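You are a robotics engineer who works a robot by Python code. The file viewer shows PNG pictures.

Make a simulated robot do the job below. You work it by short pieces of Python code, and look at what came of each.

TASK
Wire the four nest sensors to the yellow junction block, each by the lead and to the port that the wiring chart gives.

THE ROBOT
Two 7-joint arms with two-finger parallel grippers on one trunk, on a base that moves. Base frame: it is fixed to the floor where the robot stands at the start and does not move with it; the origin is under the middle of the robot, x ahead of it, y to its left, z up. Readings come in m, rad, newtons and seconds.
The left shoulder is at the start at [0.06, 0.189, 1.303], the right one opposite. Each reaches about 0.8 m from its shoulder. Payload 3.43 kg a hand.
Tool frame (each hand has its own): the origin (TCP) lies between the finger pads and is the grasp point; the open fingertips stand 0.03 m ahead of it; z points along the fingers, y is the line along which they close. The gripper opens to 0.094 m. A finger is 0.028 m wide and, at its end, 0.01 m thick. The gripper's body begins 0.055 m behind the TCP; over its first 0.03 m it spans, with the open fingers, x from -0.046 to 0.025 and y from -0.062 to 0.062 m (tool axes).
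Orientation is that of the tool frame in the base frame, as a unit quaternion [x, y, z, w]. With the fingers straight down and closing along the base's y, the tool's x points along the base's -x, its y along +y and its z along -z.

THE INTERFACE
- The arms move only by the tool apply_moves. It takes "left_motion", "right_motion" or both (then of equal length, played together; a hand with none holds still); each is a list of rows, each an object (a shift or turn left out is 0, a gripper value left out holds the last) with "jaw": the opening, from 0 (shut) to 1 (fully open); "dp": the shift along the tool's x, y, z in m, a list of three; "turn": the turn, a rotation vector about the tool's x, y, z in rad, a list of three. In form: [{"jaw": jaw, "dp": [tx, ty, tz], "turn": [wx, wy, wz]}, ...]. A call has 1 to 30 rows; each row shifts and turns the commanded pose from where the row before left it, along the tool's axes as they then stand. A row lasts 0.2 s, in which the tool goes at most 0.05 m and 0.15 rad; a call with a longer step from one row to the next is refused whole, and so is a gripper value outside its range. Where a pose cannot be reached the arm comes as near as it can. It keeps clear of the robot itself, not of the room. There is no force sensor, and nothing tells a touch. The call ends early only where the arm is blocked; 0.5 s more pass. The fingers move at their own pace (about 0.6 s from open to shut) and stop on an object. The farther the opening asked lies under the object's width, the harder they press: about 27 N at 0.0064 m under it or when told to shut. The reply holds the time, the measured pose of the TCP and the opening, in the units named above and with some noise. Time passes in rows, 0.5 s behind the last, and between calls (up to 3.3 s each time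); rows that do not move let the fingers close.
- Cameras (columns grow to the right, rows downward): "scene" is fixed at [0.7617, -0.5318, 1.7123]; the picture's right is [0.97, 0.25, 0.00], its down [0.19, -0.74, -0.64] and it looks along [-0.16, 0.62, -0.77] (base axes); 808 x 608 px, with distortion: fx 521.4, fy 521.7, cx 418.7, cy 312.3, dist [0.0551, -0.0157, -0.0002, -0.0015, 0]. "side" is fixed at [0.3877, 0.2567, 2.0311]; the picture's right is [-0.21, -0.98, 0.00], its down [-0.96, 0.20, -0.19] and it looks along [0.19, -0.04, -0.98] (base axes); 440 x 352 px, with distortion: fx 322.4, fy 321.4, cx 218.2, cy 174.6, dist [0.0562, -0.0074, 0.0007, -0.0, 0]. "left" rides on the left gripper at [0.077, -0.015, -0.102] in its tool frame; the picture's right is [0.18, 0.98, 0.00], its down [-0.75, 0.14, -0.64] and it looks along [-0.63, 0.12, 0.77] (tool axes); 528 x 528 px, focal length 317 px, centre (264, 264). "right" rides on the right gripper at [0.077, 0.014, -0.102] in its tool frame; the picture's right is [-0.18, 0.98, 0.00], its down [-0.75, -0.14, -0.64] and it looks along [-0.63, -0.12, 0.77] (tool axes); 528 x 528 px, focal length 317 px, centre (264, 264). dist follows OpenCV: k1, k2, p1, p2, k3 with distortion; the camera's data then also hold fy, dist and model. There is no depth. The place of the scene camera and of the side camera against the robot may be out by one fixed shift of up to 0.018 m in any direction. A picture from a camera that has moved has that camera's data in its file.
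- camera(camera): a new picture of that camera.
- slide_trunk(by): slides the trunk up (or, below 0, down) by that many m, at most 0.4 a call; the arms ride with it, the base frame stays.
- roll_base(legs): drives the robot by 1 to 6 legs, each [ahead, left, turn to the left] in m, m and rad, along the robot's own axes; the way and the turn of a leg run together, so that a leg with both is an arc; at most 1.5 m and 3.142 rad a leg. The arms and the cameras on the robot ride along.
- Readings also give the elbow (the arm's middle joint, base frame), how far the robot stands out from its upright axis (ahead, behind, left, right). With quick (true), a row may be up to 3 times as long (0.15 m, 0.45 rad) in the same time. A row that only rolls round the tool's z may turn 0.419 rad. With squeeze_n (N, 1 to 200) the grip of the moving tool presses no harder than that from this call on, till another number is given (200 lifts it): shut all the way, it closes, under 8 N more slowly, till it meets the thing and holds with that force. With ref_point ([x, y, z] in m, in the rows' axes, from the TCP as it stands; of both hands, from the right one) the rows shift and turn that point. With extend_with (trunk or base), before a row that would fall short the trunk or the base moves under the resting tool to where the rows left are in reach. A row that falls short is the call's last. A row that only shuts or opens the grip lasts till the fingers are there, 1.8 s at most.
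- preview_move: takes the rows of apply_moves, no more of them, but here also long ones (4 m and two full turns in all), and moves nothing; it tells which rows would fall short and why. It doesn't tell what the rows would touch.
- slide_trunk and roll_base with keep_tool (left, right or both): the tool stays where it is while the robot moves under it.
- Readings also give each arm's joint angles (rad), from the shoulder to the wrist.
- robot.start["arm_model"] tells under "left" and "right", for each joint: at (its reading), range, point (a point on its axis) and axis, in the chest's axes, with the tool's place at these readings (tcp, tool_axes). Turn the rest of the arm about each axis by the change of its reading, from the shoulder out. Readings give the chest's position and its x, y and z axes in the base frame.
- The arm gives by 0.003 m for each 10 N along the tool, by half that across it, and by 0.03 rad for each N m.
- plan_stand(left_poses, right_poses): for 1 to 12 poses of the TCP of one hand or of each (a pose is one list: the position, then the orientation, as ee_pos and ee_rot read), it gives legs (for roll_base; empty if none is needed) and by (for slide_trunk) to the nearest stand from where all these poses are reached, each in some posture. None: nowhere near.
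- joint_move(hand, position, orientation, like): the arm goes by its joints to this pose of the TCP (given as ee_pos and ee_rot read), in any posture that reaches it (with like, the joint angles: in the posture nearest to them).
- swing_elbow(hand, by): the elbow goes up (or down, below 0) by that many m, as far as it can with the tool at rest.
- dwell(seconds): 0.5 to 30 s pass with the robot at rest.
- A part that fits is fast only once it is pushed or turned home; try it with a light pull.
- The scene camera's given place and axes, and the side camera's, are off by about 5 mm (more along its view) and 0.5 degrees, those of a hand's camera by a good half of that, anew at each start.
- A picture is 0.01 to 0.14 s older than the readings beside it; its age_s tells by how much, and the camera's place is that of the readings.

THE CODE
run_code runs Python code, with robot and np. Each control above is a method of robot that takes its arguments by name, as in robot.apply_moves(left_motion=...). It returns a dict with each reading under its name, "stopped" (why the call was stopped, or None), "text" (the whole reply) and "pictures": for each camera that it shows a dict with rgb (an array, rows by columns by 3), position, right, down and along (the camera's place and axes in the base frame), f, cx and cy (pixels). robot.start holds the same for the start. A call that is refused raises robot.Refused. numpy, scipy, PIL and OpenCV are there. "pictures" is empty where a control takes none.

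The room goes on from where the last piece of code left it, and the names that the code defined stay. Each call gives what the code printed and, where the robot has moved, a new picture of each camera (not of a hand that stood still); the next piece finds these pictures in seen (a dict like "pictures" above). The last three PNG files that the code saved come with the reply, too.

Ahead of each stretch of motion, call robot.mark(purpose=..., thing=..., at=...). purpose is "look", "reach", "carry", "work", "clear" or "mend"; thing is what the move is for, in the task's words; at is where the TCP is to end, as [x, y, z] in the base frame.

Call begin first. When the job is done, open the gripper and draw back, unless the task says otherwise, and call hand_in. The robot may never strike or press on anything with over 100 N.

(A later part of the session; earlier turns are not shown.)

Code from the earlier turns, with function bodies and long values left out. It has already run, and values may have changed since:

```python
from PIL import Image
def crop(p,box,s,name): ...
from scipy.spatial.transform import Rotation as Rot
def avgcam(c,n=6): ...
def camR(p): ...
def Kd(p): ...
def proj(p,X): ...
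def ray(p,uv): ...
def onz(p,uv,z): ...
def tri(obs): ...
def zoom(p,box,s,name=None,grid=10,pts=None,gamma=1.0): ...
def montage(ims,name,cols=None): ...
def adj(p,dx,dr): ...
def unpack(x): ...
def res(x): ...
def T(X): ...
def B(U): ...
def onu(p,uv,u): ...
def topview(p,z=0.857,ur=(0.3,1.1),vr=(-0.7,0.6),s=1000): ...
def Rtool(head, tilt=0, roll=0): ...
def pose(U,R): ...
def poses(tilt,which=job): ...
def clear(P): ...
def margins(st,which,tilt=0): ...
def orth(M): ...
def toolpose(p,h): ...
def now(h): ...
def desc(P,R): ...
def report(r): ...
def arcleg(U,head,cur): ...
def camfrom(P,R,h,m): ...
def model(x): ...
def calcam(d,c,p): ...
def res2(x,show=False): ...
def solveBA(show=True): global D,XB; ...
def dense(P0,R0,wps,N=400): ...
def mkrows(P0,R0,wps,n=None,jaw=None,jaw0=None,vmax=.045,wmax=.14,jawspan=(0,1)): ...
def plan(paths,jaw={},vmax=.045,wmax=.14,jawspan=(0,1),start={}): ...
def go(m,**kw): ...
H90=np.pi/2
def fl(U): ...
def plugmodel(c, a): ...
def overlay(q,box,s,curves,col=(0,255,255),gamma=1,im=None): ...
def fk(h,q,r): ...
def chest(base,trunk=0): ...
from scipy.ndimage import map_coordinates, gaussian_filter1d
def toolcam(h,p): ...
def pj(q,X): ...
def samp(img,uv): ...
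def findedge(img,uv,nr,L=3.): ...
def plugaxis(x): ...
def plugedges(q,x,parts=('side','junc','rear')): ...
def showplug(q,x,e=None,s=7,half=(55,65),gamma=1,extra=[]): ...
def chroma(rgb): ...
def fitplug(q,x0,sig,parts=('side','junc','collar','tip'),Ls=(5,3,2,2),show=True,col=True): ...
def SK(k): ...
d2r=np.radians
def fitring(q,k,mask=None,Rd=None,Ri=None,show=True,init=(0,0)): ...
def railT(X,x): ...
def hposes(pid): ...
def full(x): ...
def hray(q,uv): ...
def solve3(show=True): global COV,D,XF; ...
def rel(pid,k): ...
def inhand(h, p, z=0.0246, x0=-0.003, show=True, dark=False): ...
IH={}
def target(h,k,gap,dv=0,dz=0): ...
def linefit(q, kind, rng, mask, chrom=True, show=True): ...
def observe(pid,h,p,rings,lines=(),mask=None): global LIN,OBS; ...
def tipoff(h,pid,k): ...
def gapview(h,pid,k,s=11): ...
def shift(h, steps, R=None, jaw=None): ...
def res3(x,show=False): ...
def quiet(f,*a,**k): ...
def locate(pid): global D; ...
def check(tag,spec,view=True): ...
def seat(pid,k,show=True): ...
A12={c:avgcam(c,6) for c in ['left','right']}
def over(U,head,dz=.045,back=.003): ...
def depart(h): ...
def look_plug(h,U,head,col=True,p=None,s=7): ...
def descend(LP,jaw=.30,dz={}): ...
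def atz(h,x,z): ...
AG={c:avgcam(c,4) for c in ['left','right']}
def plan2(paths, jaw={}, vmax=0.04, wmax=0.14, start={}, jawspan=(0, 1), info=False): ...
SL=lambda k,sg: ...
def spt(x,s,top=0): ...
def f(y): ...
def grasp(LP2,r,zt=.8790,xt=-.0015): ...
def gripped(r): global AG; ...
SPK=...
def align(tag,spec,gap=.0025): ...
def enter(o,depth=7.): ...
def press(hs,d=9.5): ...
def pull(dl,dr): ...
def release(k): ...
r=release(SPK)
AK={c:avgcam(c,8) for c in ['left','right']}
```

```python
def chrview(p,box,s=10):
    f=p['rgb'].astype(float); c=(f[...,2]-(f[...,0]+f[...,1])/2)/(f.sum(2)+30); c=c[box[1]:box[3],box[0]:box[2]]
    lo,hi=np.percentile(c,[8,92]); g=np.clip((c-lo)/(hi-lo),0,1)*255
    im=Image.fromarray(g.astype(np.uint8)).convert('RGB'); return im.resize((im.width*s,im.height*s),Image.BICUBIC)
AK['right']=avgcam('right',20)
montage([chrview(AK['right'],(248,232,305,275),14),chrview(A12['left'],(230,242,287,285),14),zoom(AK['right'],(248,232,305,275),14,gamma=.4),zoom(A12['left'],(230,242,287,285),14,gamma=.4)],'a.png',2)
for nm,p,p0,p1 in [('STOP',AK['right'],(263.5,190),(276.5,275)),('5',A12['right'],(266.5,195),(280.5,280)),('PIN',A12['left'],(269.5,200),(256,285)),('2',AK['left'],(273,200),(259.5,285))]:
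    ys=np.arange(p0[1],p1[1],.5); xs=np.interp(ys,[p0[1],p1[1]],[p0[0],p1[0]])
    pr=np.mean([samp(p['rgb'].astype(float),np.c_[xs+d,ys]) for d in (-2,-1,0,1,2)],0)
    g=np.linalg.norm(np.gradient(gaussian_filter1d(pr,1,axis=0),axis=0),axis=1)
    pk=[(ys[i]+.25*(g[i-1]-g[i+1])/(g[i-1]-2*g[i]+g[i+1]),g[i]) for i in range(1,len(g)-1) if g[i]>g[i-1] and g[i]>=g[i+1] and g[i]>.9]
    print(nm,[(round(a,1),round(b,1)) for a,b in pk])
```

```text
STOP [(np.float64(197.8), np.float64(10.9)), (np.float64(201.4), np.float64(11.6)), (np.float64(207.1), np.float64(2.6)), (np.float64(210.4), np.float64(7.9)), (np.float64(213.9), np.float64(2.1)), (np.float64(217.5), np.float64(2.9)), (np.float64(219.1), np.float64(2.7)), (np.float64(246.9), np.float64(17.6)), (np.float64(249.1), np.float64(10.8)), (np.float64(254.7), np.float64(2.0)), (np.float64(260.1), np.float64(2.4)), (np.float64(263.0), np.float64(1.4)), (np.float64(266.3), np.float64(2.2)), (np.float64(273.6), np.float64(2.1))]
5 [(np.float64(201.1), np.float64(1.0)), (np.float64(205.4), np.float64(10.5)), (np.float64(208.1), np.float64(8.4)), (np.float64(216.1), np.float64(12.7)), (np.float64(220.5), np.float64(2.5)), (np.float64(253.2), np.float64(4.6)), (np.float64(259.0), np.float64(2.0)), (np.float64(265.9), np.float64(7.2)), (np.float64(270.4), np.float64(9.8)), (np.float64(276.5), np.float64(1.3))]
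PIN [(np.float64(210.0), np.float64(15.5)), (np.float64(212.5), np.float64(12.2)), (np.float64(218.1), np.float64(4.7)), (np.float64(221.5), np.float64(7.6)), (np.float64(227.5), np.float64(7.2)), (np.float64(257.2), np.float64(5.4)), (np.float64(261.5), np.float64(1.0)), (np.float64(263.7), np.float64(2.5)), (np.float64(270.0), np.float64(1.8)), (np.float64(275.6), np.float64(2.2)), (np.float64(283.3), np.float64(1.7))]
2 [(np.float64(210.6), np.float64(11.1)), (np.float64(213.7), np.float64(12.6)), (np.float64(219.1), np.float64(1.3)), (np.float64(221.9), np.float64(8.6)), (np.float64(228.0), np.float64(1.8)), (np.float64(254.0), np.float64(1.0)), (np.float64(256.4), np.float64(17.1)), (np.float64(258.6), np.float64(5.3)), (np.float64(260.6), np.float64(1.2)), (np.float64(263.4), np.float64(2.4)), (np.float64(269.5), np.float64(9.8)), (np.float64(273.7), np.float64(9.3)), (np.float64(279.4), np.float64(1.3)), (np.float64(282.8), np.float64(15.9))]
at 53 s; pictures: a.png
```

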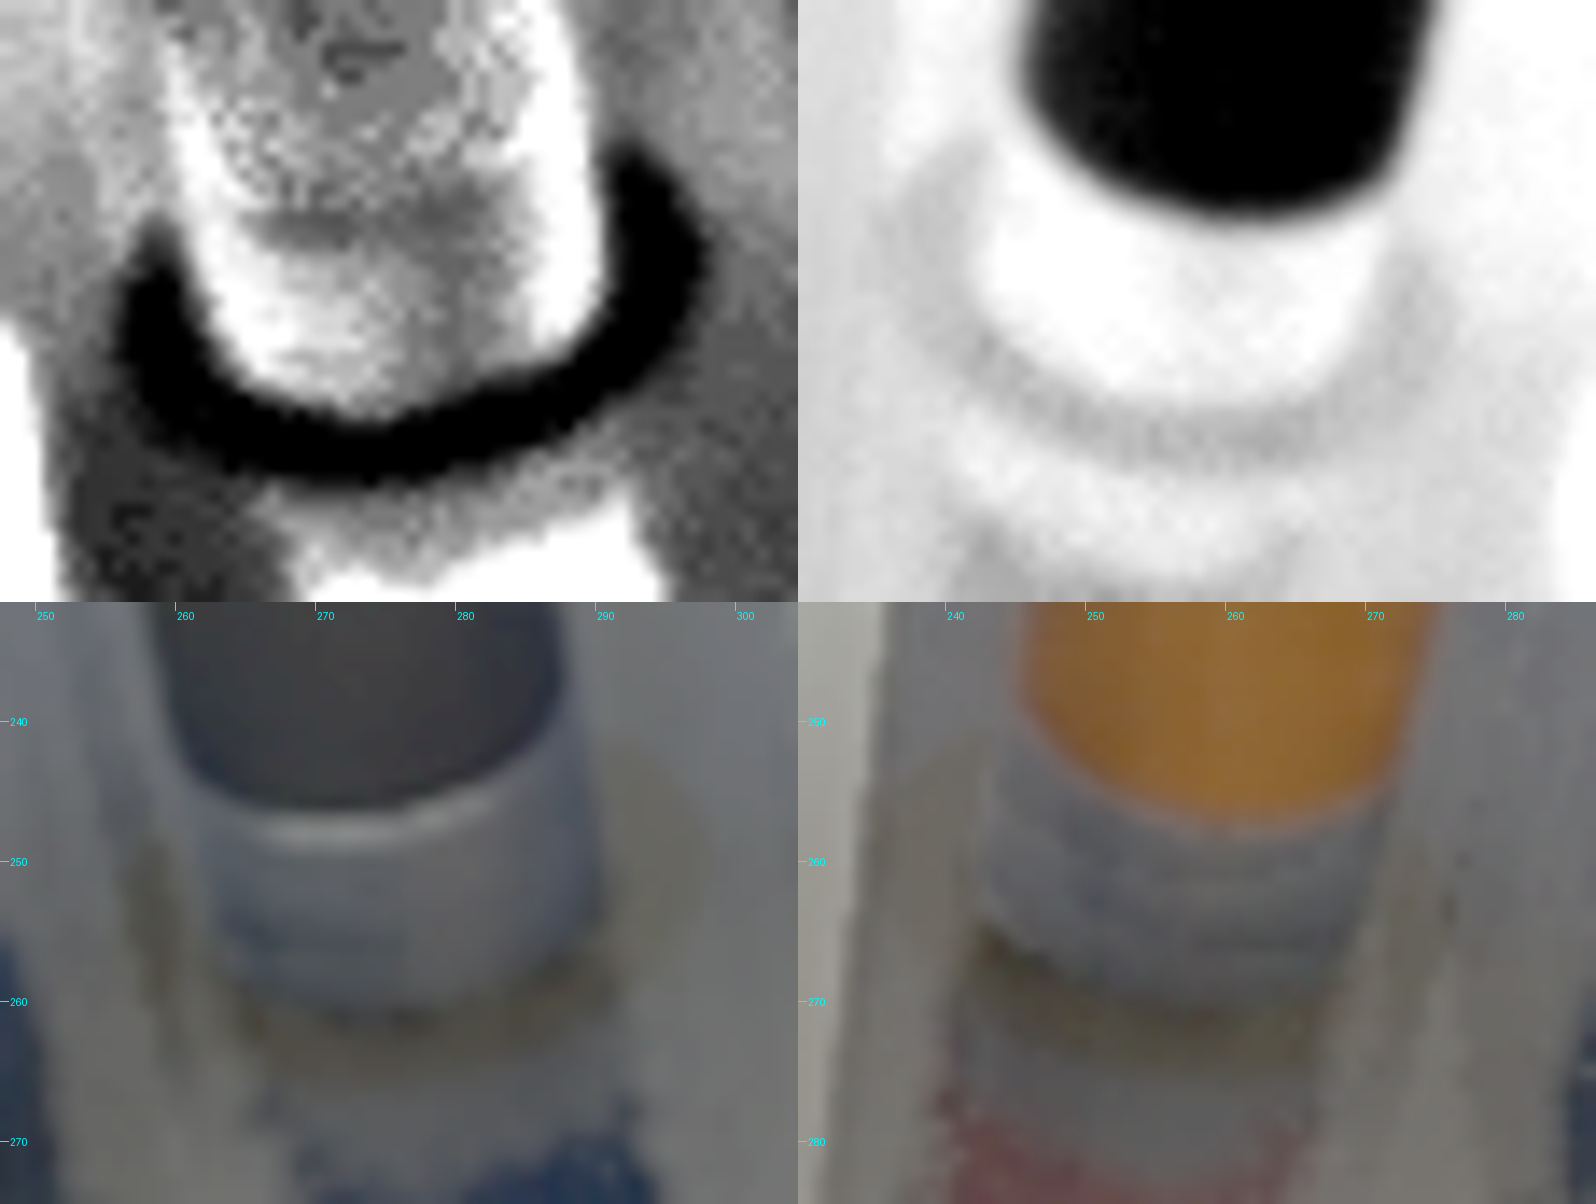

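```python
S={c:calcam(D,c,avgcam(c,6)) for c in ['scene','side']}
topview(S['side'],z=.856,ur=(.35,.9),vr=(-.6,.55),s=1600).save('b.png'); topview(S['scene'],z=.856,ur=(.35,.9),vr=(-.6,.55),s=1600).save('a.png')
def longrows(h,wps,st=None):
    P,R=st or now(h); rows=[]
    for U,Rn in wps:
        Pn=B(U); rows.append({'dp':[float(v) for v in R.T@(Pn-P)],'turn':[float(v) for v in Rot.from_matrix(R.T@Rn).as_rotvec()]}); P,R=Pn,Rn
    return rows
wl=[([.78,-.006,.96],Rtool(0)),([.63,.2,.965],Rtool(d2r(50))),([.466,.393,.925],Rtool(H90)),([.466,.393,.879],Rtool(H90)),([.52,.3,.92],Rtool(H90)),([.68,.0,.935],Rtool(d2r(50))),([.76,-.191,.922],Rtool(0)),([.80,-.191,.922],Rtool(0))]
wr=[([.785,-.467,.96],Rtool(0)),([.63,-.41,.965],Rtool(d2r(-50))),([.482,-.359,.925],Rtool(-H90)),([.482,-.359,.879],Rtool(-H90)),([.54,-.35,.92],Rtool(-H90)),([.68,-.34,.935],Rtool(d2r(-50))),([.76,-.336,.922],Rtool(0)),([.80,-.336,.922],Rtool(0))]
print(robot.preview_move(left_motion=longrows('left',wl),right_motion=longrows('right',wr))['text'])
```

```text
every row is in reach
at 53 s; pictures: scene, side, b.png, a.png
```

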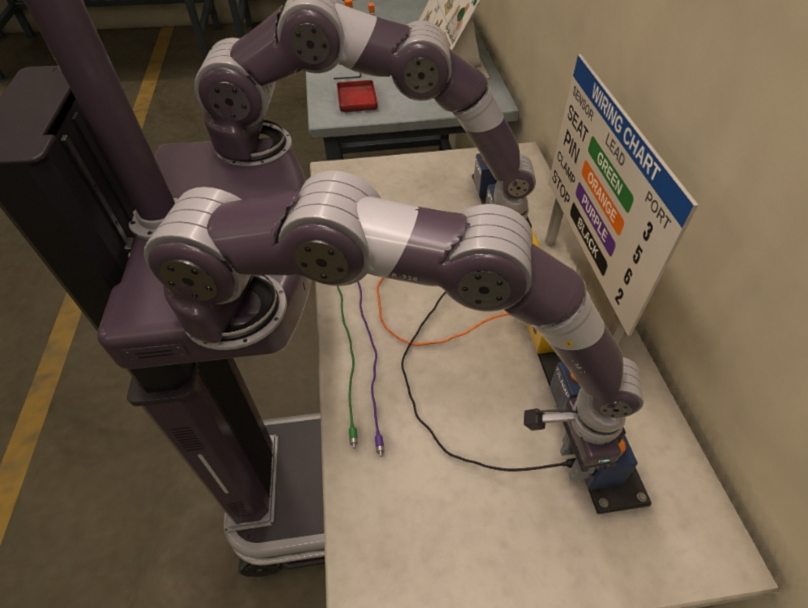

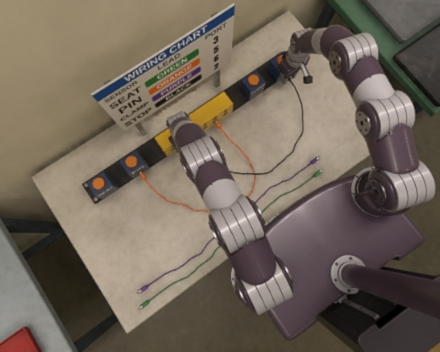

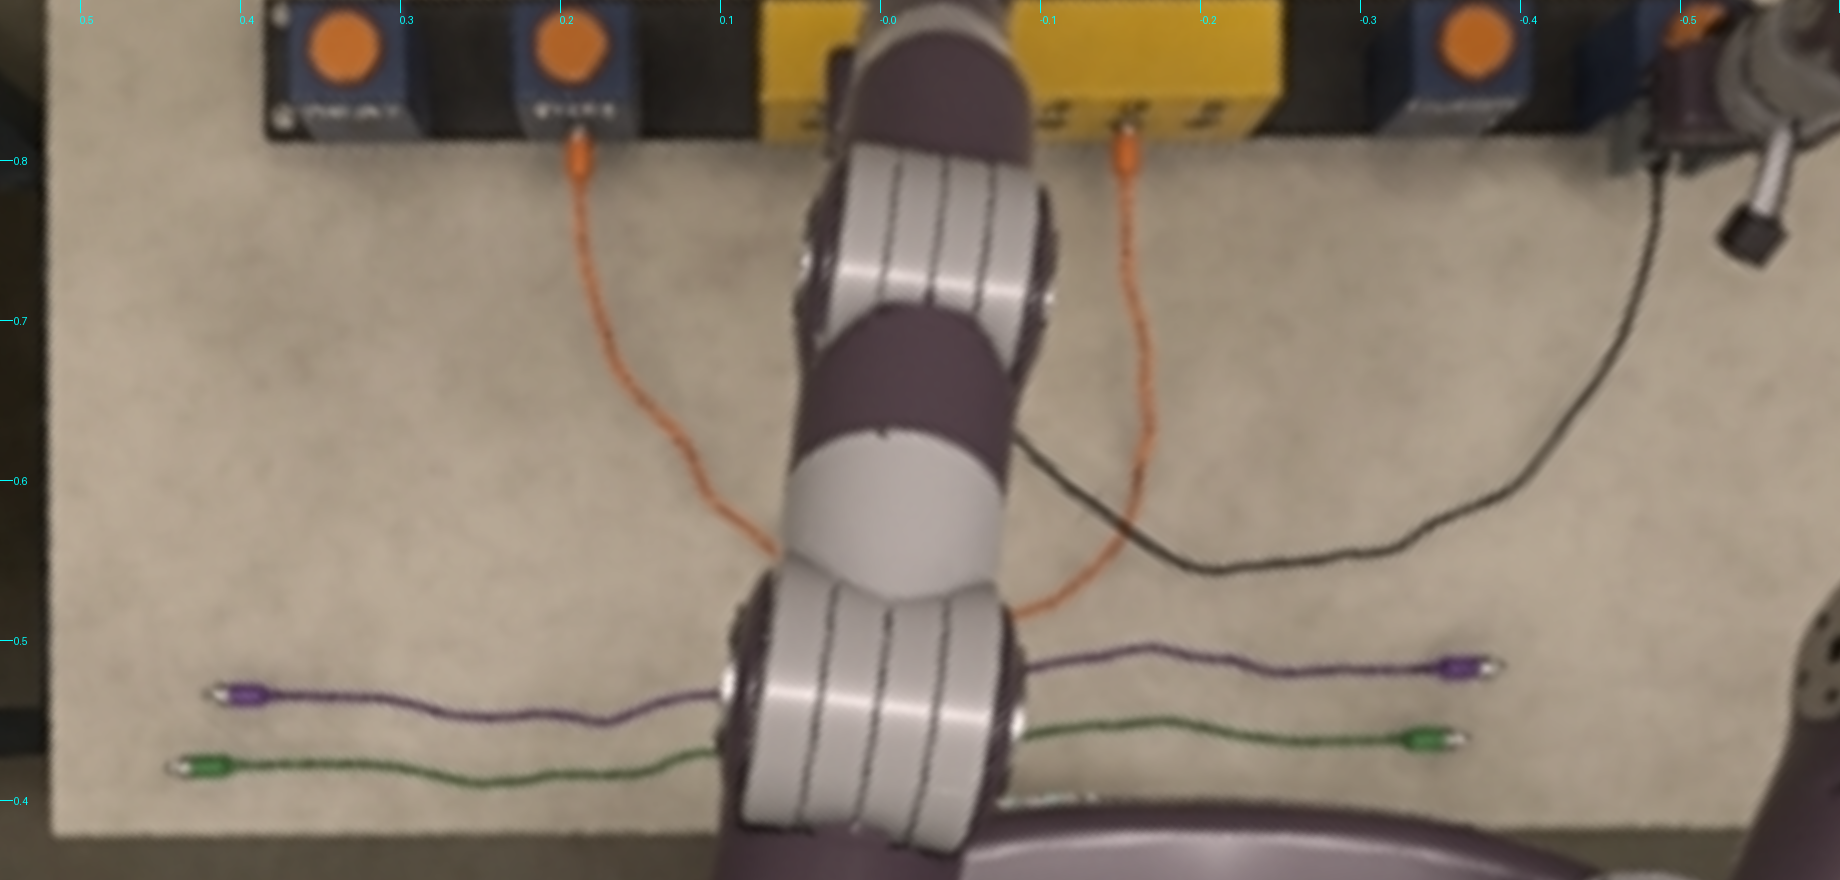

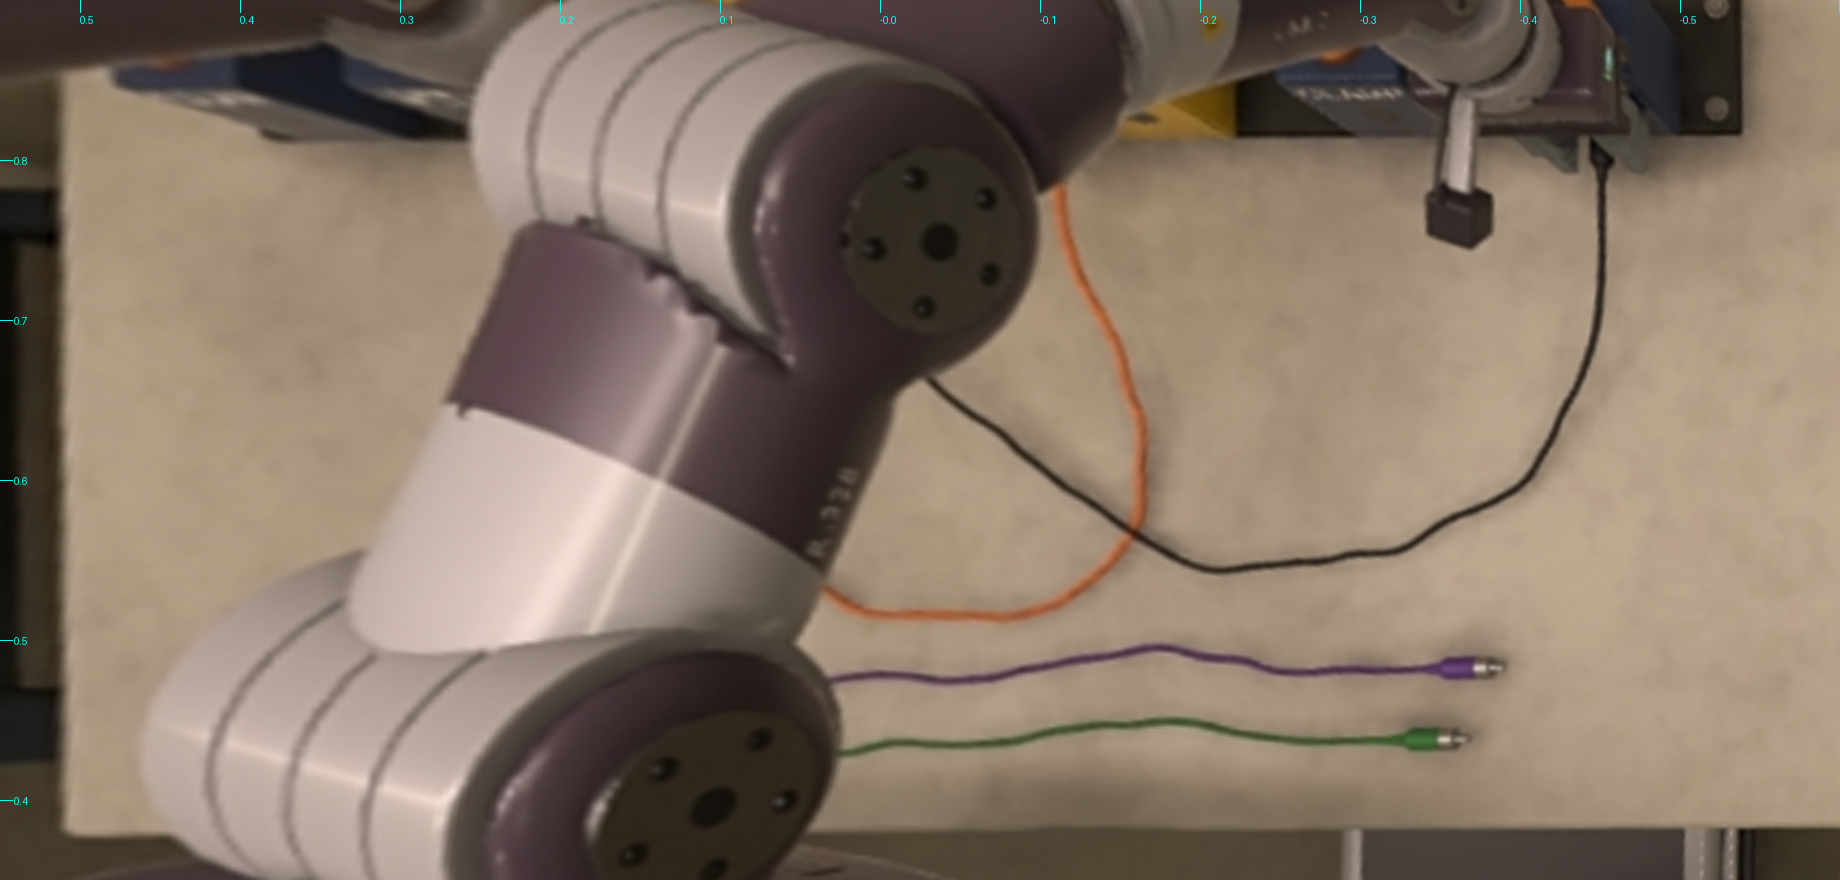

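```python
def over(U,head,dz=.045,back=.0015):
    a=np.array([np.cos(head),np.sin(head),0]); return np.array([U[0],U[1],.881+dz])-back*a,Rtool(head)
def reach(PK,jaw=.34,zmid=.962):
    paths={}
    for h in PK:
        w0=depart(h); w2=over(*PK[h]); mid=(w0[0]+w2[0])/2; mid[2]=zmid
        paths[h]=[w0,(mid,Rtool(PK[h][1]*.6)),w2]
    return plan2(paths,jaw={h:jaw for h in PK},vmax=.043)
PK={'left':([.4662,.3960],H90),'right':([.4822,-.3625],-H90)}
m=reach(PK); print(len(m['left_motion'])); pv=robot.preview_move(**m); print(pv['text'])
if 'every row' in pv['text']:
    robot.mark(purpose='reach',thing='purple lead, both plugs',at=fl(over(*PK['right'],dz=0)[0]))
    r=go(m)
    LP={h:look_plug(h,*PK[h]) for h in PK}
    montage([LP[h][3] for h in PK],'a.png')
```

```text
16
every row is in reach
stopped: None t 57.5 base [0.2882, -0.0064, 0.386] trunk [-0.874, 0.116]
left uvz [0.4659 0.3919 0.9237] head 90.01 tilt -0.05 roll 0.01 read [0.4645 0.3929 0.9254] grip 0.0311 q [1.182, 0.693, 0.888, 1.326, 0.0, 0.232, 0.408]
right uvz [ 0.479  -0.3605  0.928 ] head -89.70 tilt 0.13 roll -0.16 read [ 0.4793 -0.3603  0.9257] grip 0.031 q [0.274, 0.684, 0.878, 2.044, 0.0, -0.463, 1.274]
plug in tool: xyz mm [-2.265   0.2333 67.7279] yaw,pitch deg [-1.4523  0.0533] sd [0.2774 0.0923 0.4426] [0.2793 0.03  ] rms 0.46
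left plug at [0.4656 0.3941 0.856 ] head 88.6
plug in tool: xyz mm [-2.5916  2.7476 71.9575] yaw,pitch deg [ 1.5794 -0.1274] sd [0.2284 0.0762 0.3801] [0.2559 0.0294] rms 0.44
right plug at [ 0.4816 -0.3633  0.8561] head -88.1
at 58 s; pictures: scene, right, left, side, a.png
```

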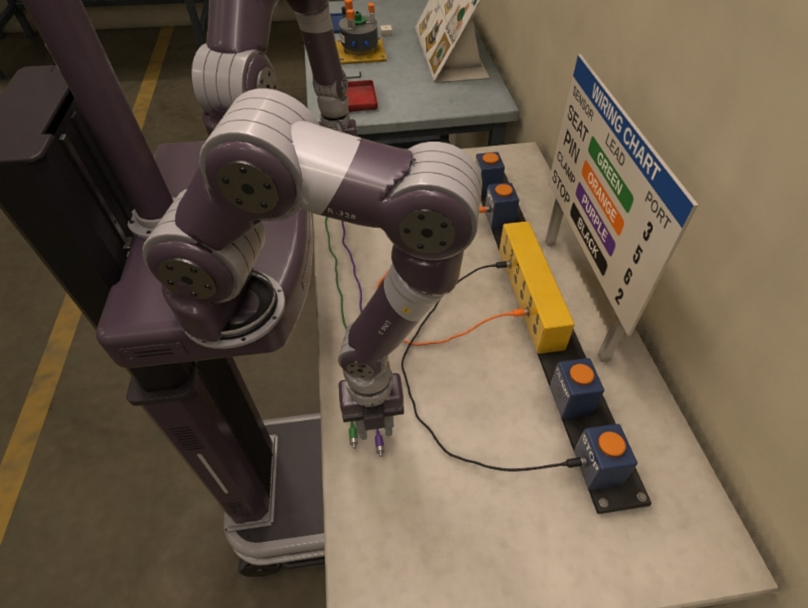

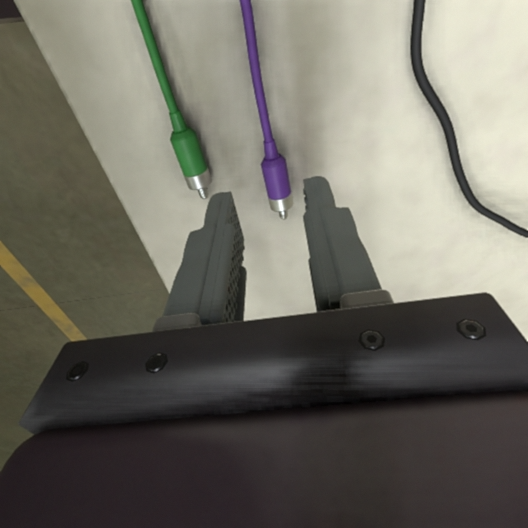

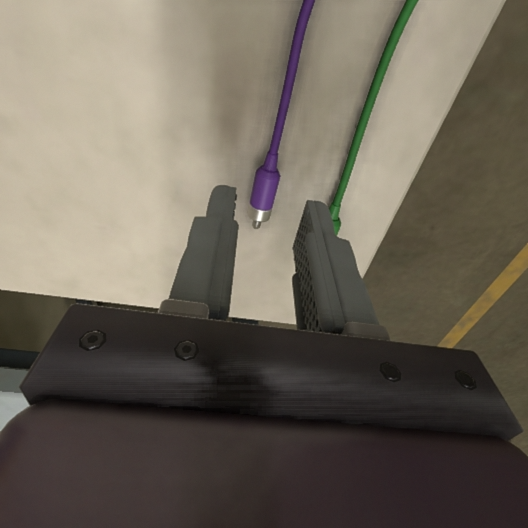

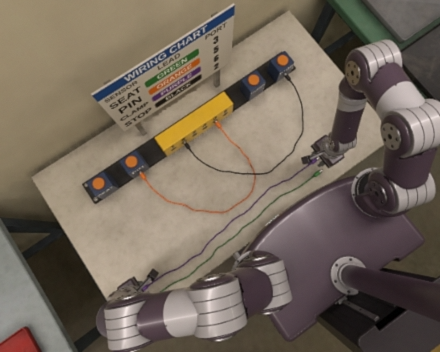

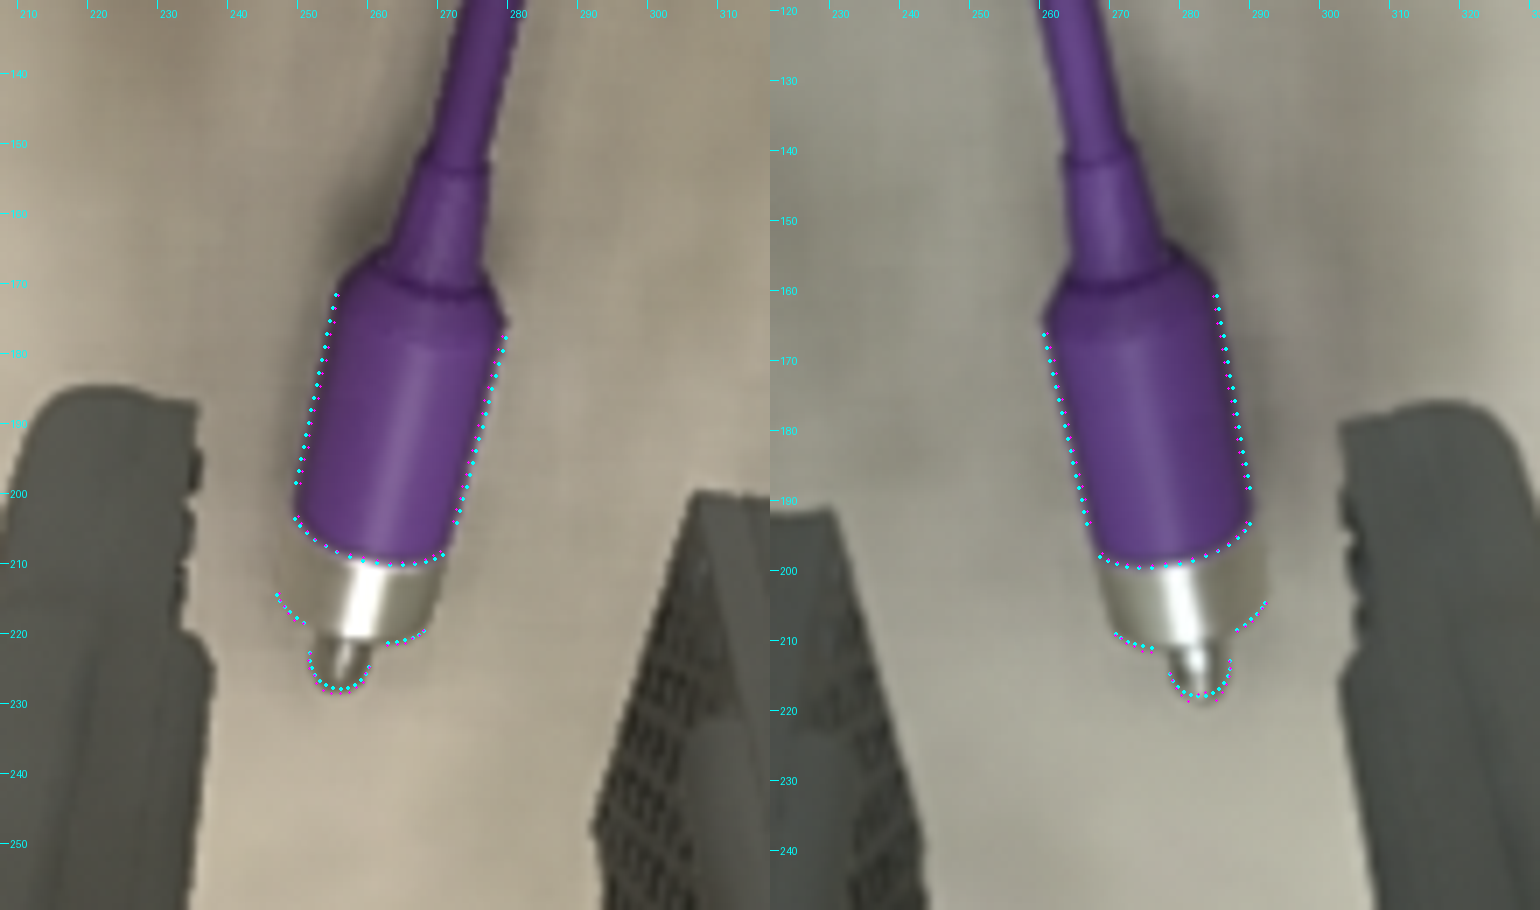

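```python
ZG=.883
r=go(descend(LP,jaw=.29))
LP2={h:look_plug(h,LP[h][1],LP[h][2]) for h in LP}
montage([LP2[h][3] for h in LP2],'b.png')
if all(abs(v[0][1])<.005 and abs(v[0][0]+.003)<.006 for v in LP2.values()):
    r=go(grasp(LP2,r,xt=-.002)); gripped(r)
```

```text
stopped: None t 59.2 base [0.2882, -0.0064, 0.386] trunk [-0.872, 0.118]
left uvz [0.464  0.3923 0.8852] head 88.53 tilt 0.08 roll -0.10 read [0.4635 0.3934 0.8842] grip 0.0268 q [1.185, 0.831, 0.885, 1.234, 0.014, 0.19, 0.367]
right uvz [ 0.4822 -0.362   0.8799] head -88.62 tilt -0.23 roll 0.00 read [ 0.4822 -0.3621  0.8797] grip 0.0273 q [0.284, 0.867, 0.885, 1.887, -0.01, -0.497, 1.253]
plug in tool: xyz mm [-3.024  -0.3728 29.1579] yaw,pitch deg [ 0.5542 -0.0714] sd [0.3112 0.0679 0.3754] [0.2001 0.0313] rms 0.42
left plug at [0.4645 0.3953 0.856 ] head 89.1
plug in tool: xyz mm [-0.6401 -0.467  24.9605] yaw,pitch deg [0.2926 0.2325] sd [0.514  0.0796 0.6544] [0.1832 0.0299] rms 0.48
right plug at [ 0.4818 -0.3625  0.8549] head -88.3
left plug [-2.5433 -0.465  28.3917] dp [-0.5433 -0.465   5.6917]
right plug [ 0.2456 -0.3394 23.4988] dp [ 2.2456 -0.3394  0.7988]
stopped: None t 60.5 base [0.2882, -0.0064, 0.386] trunk [-0.872, 0.118]
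left uvz [0.4638 0.3938 0.8813] head 89.01 tilt -0.02 roll 0.03 read [0.4663 0.3943 0.8804] grip 0.0134 q [1.183, 0.853, 0.878, 1.216, 0.005, 0.195, 0.386]
right uvz [ 0.4824 -0.3593  0.8812] head -87.97 tilt -0.02 roll -0.03 read [ 0.482  -0.3583  0.8794] grip 0.0128 q [0.264, 0.867, 0.888, 1.887, -0.003, -0.501, 1.258]
left z in hand 0.024541925432762235
left body centre in tool [-2.1265  0.     24.5419] rms 0.13 5
right z in hand 0.02399039674429082
right body centre in tool [-3.0211  0.     23.9904] rms 0.15 6
at 61 s; pictures: scene, right, left, side, b.png, a.png
```

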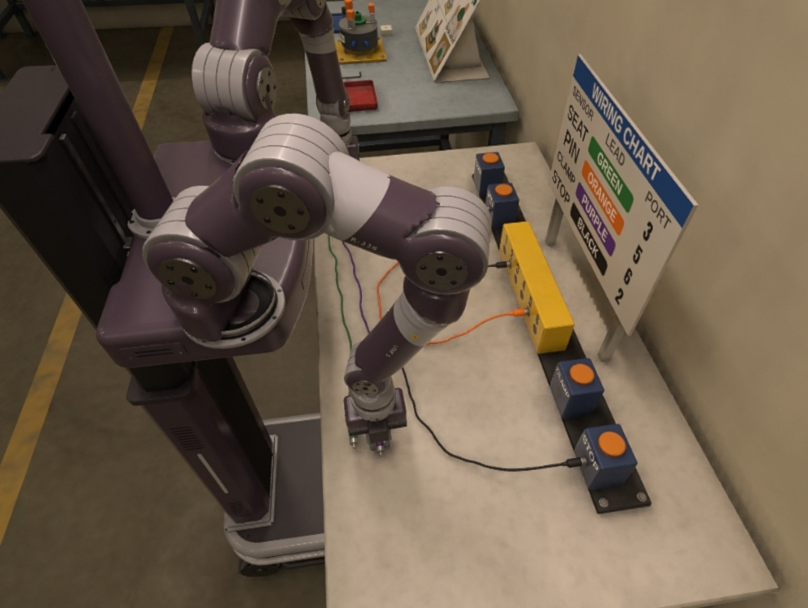

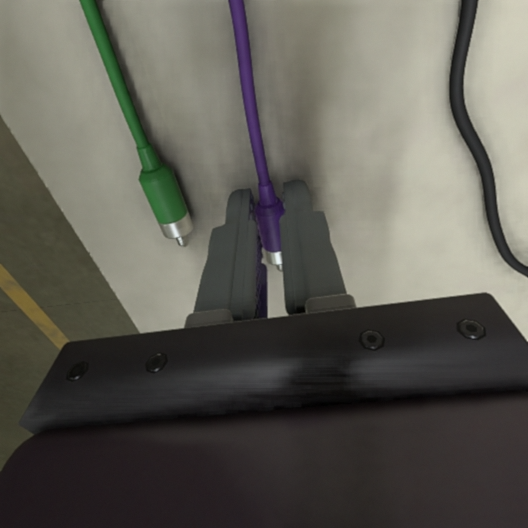

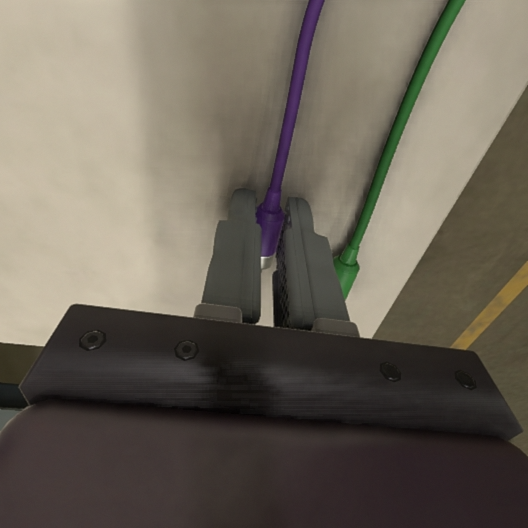

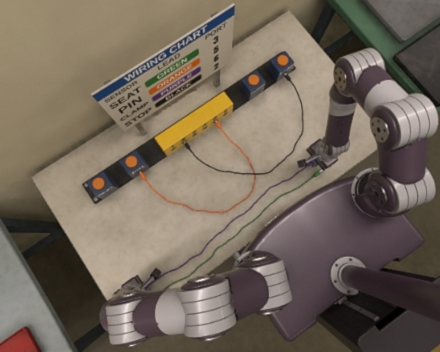

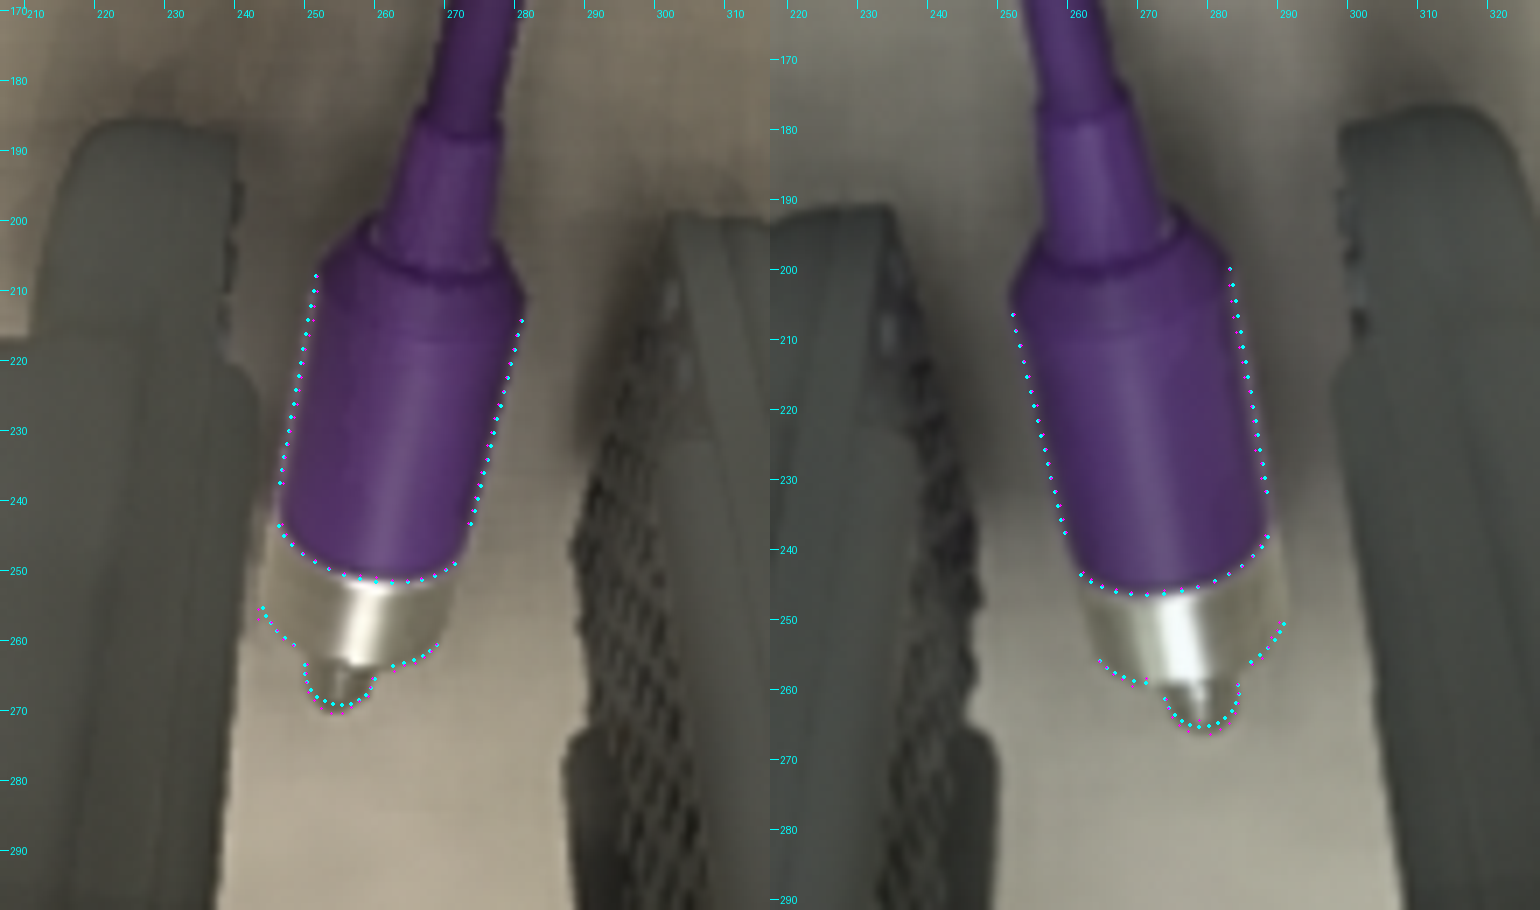

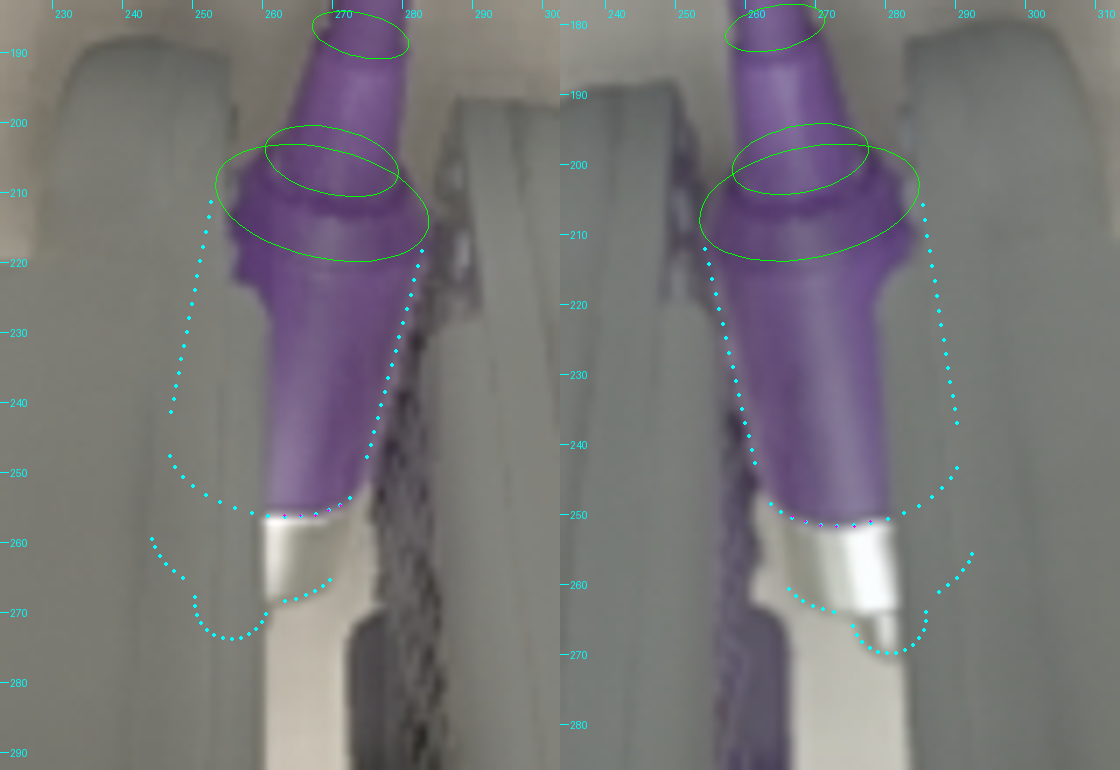

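```python
IH['left']=inhand('left',AG['left'],z=.0251,x0=-.002)[0]; IH['right']=inhand('right',AG['right'],z=.0243,x0=-.003)[0]
BIAS={'left':np.array([0,.00045,0]),'right':np.array([0,-.0001,0])}
tL=target('left','6',.013); tR=target('right','CLAMP',.013); print(tL[0],tR[0])
m=plan2({'left':[([.469,.378,.887],Rtool(d2r(89))),([.55,.335,.912],Rtool(d2r(80))),([.665,.215,.932],Rtool(d2r(60))),([.712,.02,.95],Rtool(d2r(35))),([.735,-.145,.95],Rtool(d2r(10))),(tL[0]+[-.012,0,.008],Rtool(d2r(1))),tL],
         'right':[([.485,-.351,.887],Rtool(d2r(-88))),([.565,-.345,.912],Rtool(d2r(-75))),([.68,-.341,.925],Rtool(d2r(-45))),([.742,-.339,.925],Rtool(d2r(-12))),(tR[0]+[-.008,-.001,.001],Rtool(d2r(-2))),(tR[0]+[-.002,0,0],Rtool(0)),tR]},vmax=.03,wmax=.12,info=True)
print(len(m['left_motion'])); pv=robot.preview_move(**m); print(pv['text'])
SPP={'left':('6',[('4',.2)],[(('z',),(-.12,-.05))]),
     'right':('CLAMP',[('CLAMP',.35)],[SL('CLAMP',1),(('z',),(-.22,-.2))])}
if 'every row' in pv['text']:
    robot.mark(purpose='carry',thing='purple lead to port 6 and sensor CLAMP',at=fl(tL[0]))
    r=go(m)
    AP={h:avgcam(h,4) for h in SPP}
    montage([observe(h[0].upper()+'p1',h,AP[h],*SPP[h][1:]) for h in SPP],'b.png',1)
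    for h in SPP: inhand(h,AP[h],z=IH[h][2],x0=IH[h][0])
```

```text
left body centre in tool [-2.5986  0.     25.1   ] rms 0.16 5
right body centre in tool [-3.2702  0.     24.3   ] rms 0.14 6
[ 0.7669 -0.191   0.9229] [ 0.7668 -0.3365  0.9221]
spacing [0.753 0.739 0.716 0.702 0.691 0.676 0.658 0.639 0.618 0.596 0.573 0.546 0.519 0.492 0.464 0.436 0.408 0.379 0.351 0.322 0.294 0.265 0.236 0.208
 0.179 0.152 0.146 0.145]
27
every row is in reach
stopped: None t 66.9 base [0.2882, -0.0064, 0.386] trunk [-0.872, 0.118]
left uvz [ 0.768  -0.1924  0.9222] head 0.50 tilt -0.09 roll 0.05 read [ 0.7696 -0.1915  0.9229] grip 0.0134 q [-0.506, 1.229, 0.412, 0.771, 0.0, 0.728, 0.532]
right uvz [ 0.7683 -0.3375  0.9227] head -0.18 tilt -0.06 roll 0.18 read [ 0.7682 -0.3357  0.9231] grip 0.0128 q [0.035, 1.1, 0.332, 1.274, 0.005, 0.436, -0.056]
4 dv,dz,Rd,Ri mm [ 2.7694 -2.612  10.7187  3.5913] uv [411.0689 308.323 ] n 72 72 rms 0.32
('z',) n 25 off px 0.84 mad 0.06 [411.4294 272.3415]
CLAMP dv,dz,Rd,Ri mm [ 0.1726  1.0519 10.4511  3.56  ] uv [286.9093 284.7688] n 18 0 rms 0.20
('v', 'CLAMP', 1, -0.001) n 18 off px 0.00 mad 0.21 [347.3206 264.9167]
('z',) n 25 off px 0.54 mad 0.07 [502.4138 212.5535]
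left body centre in tool [-2.5093  0.     25.1   ] rms 0.11 5
right body centre in tool [-3.1418  0.     24.3   ] rms 0.16 6
at 67 s; pictures: scene, right, left, side, b.png
```

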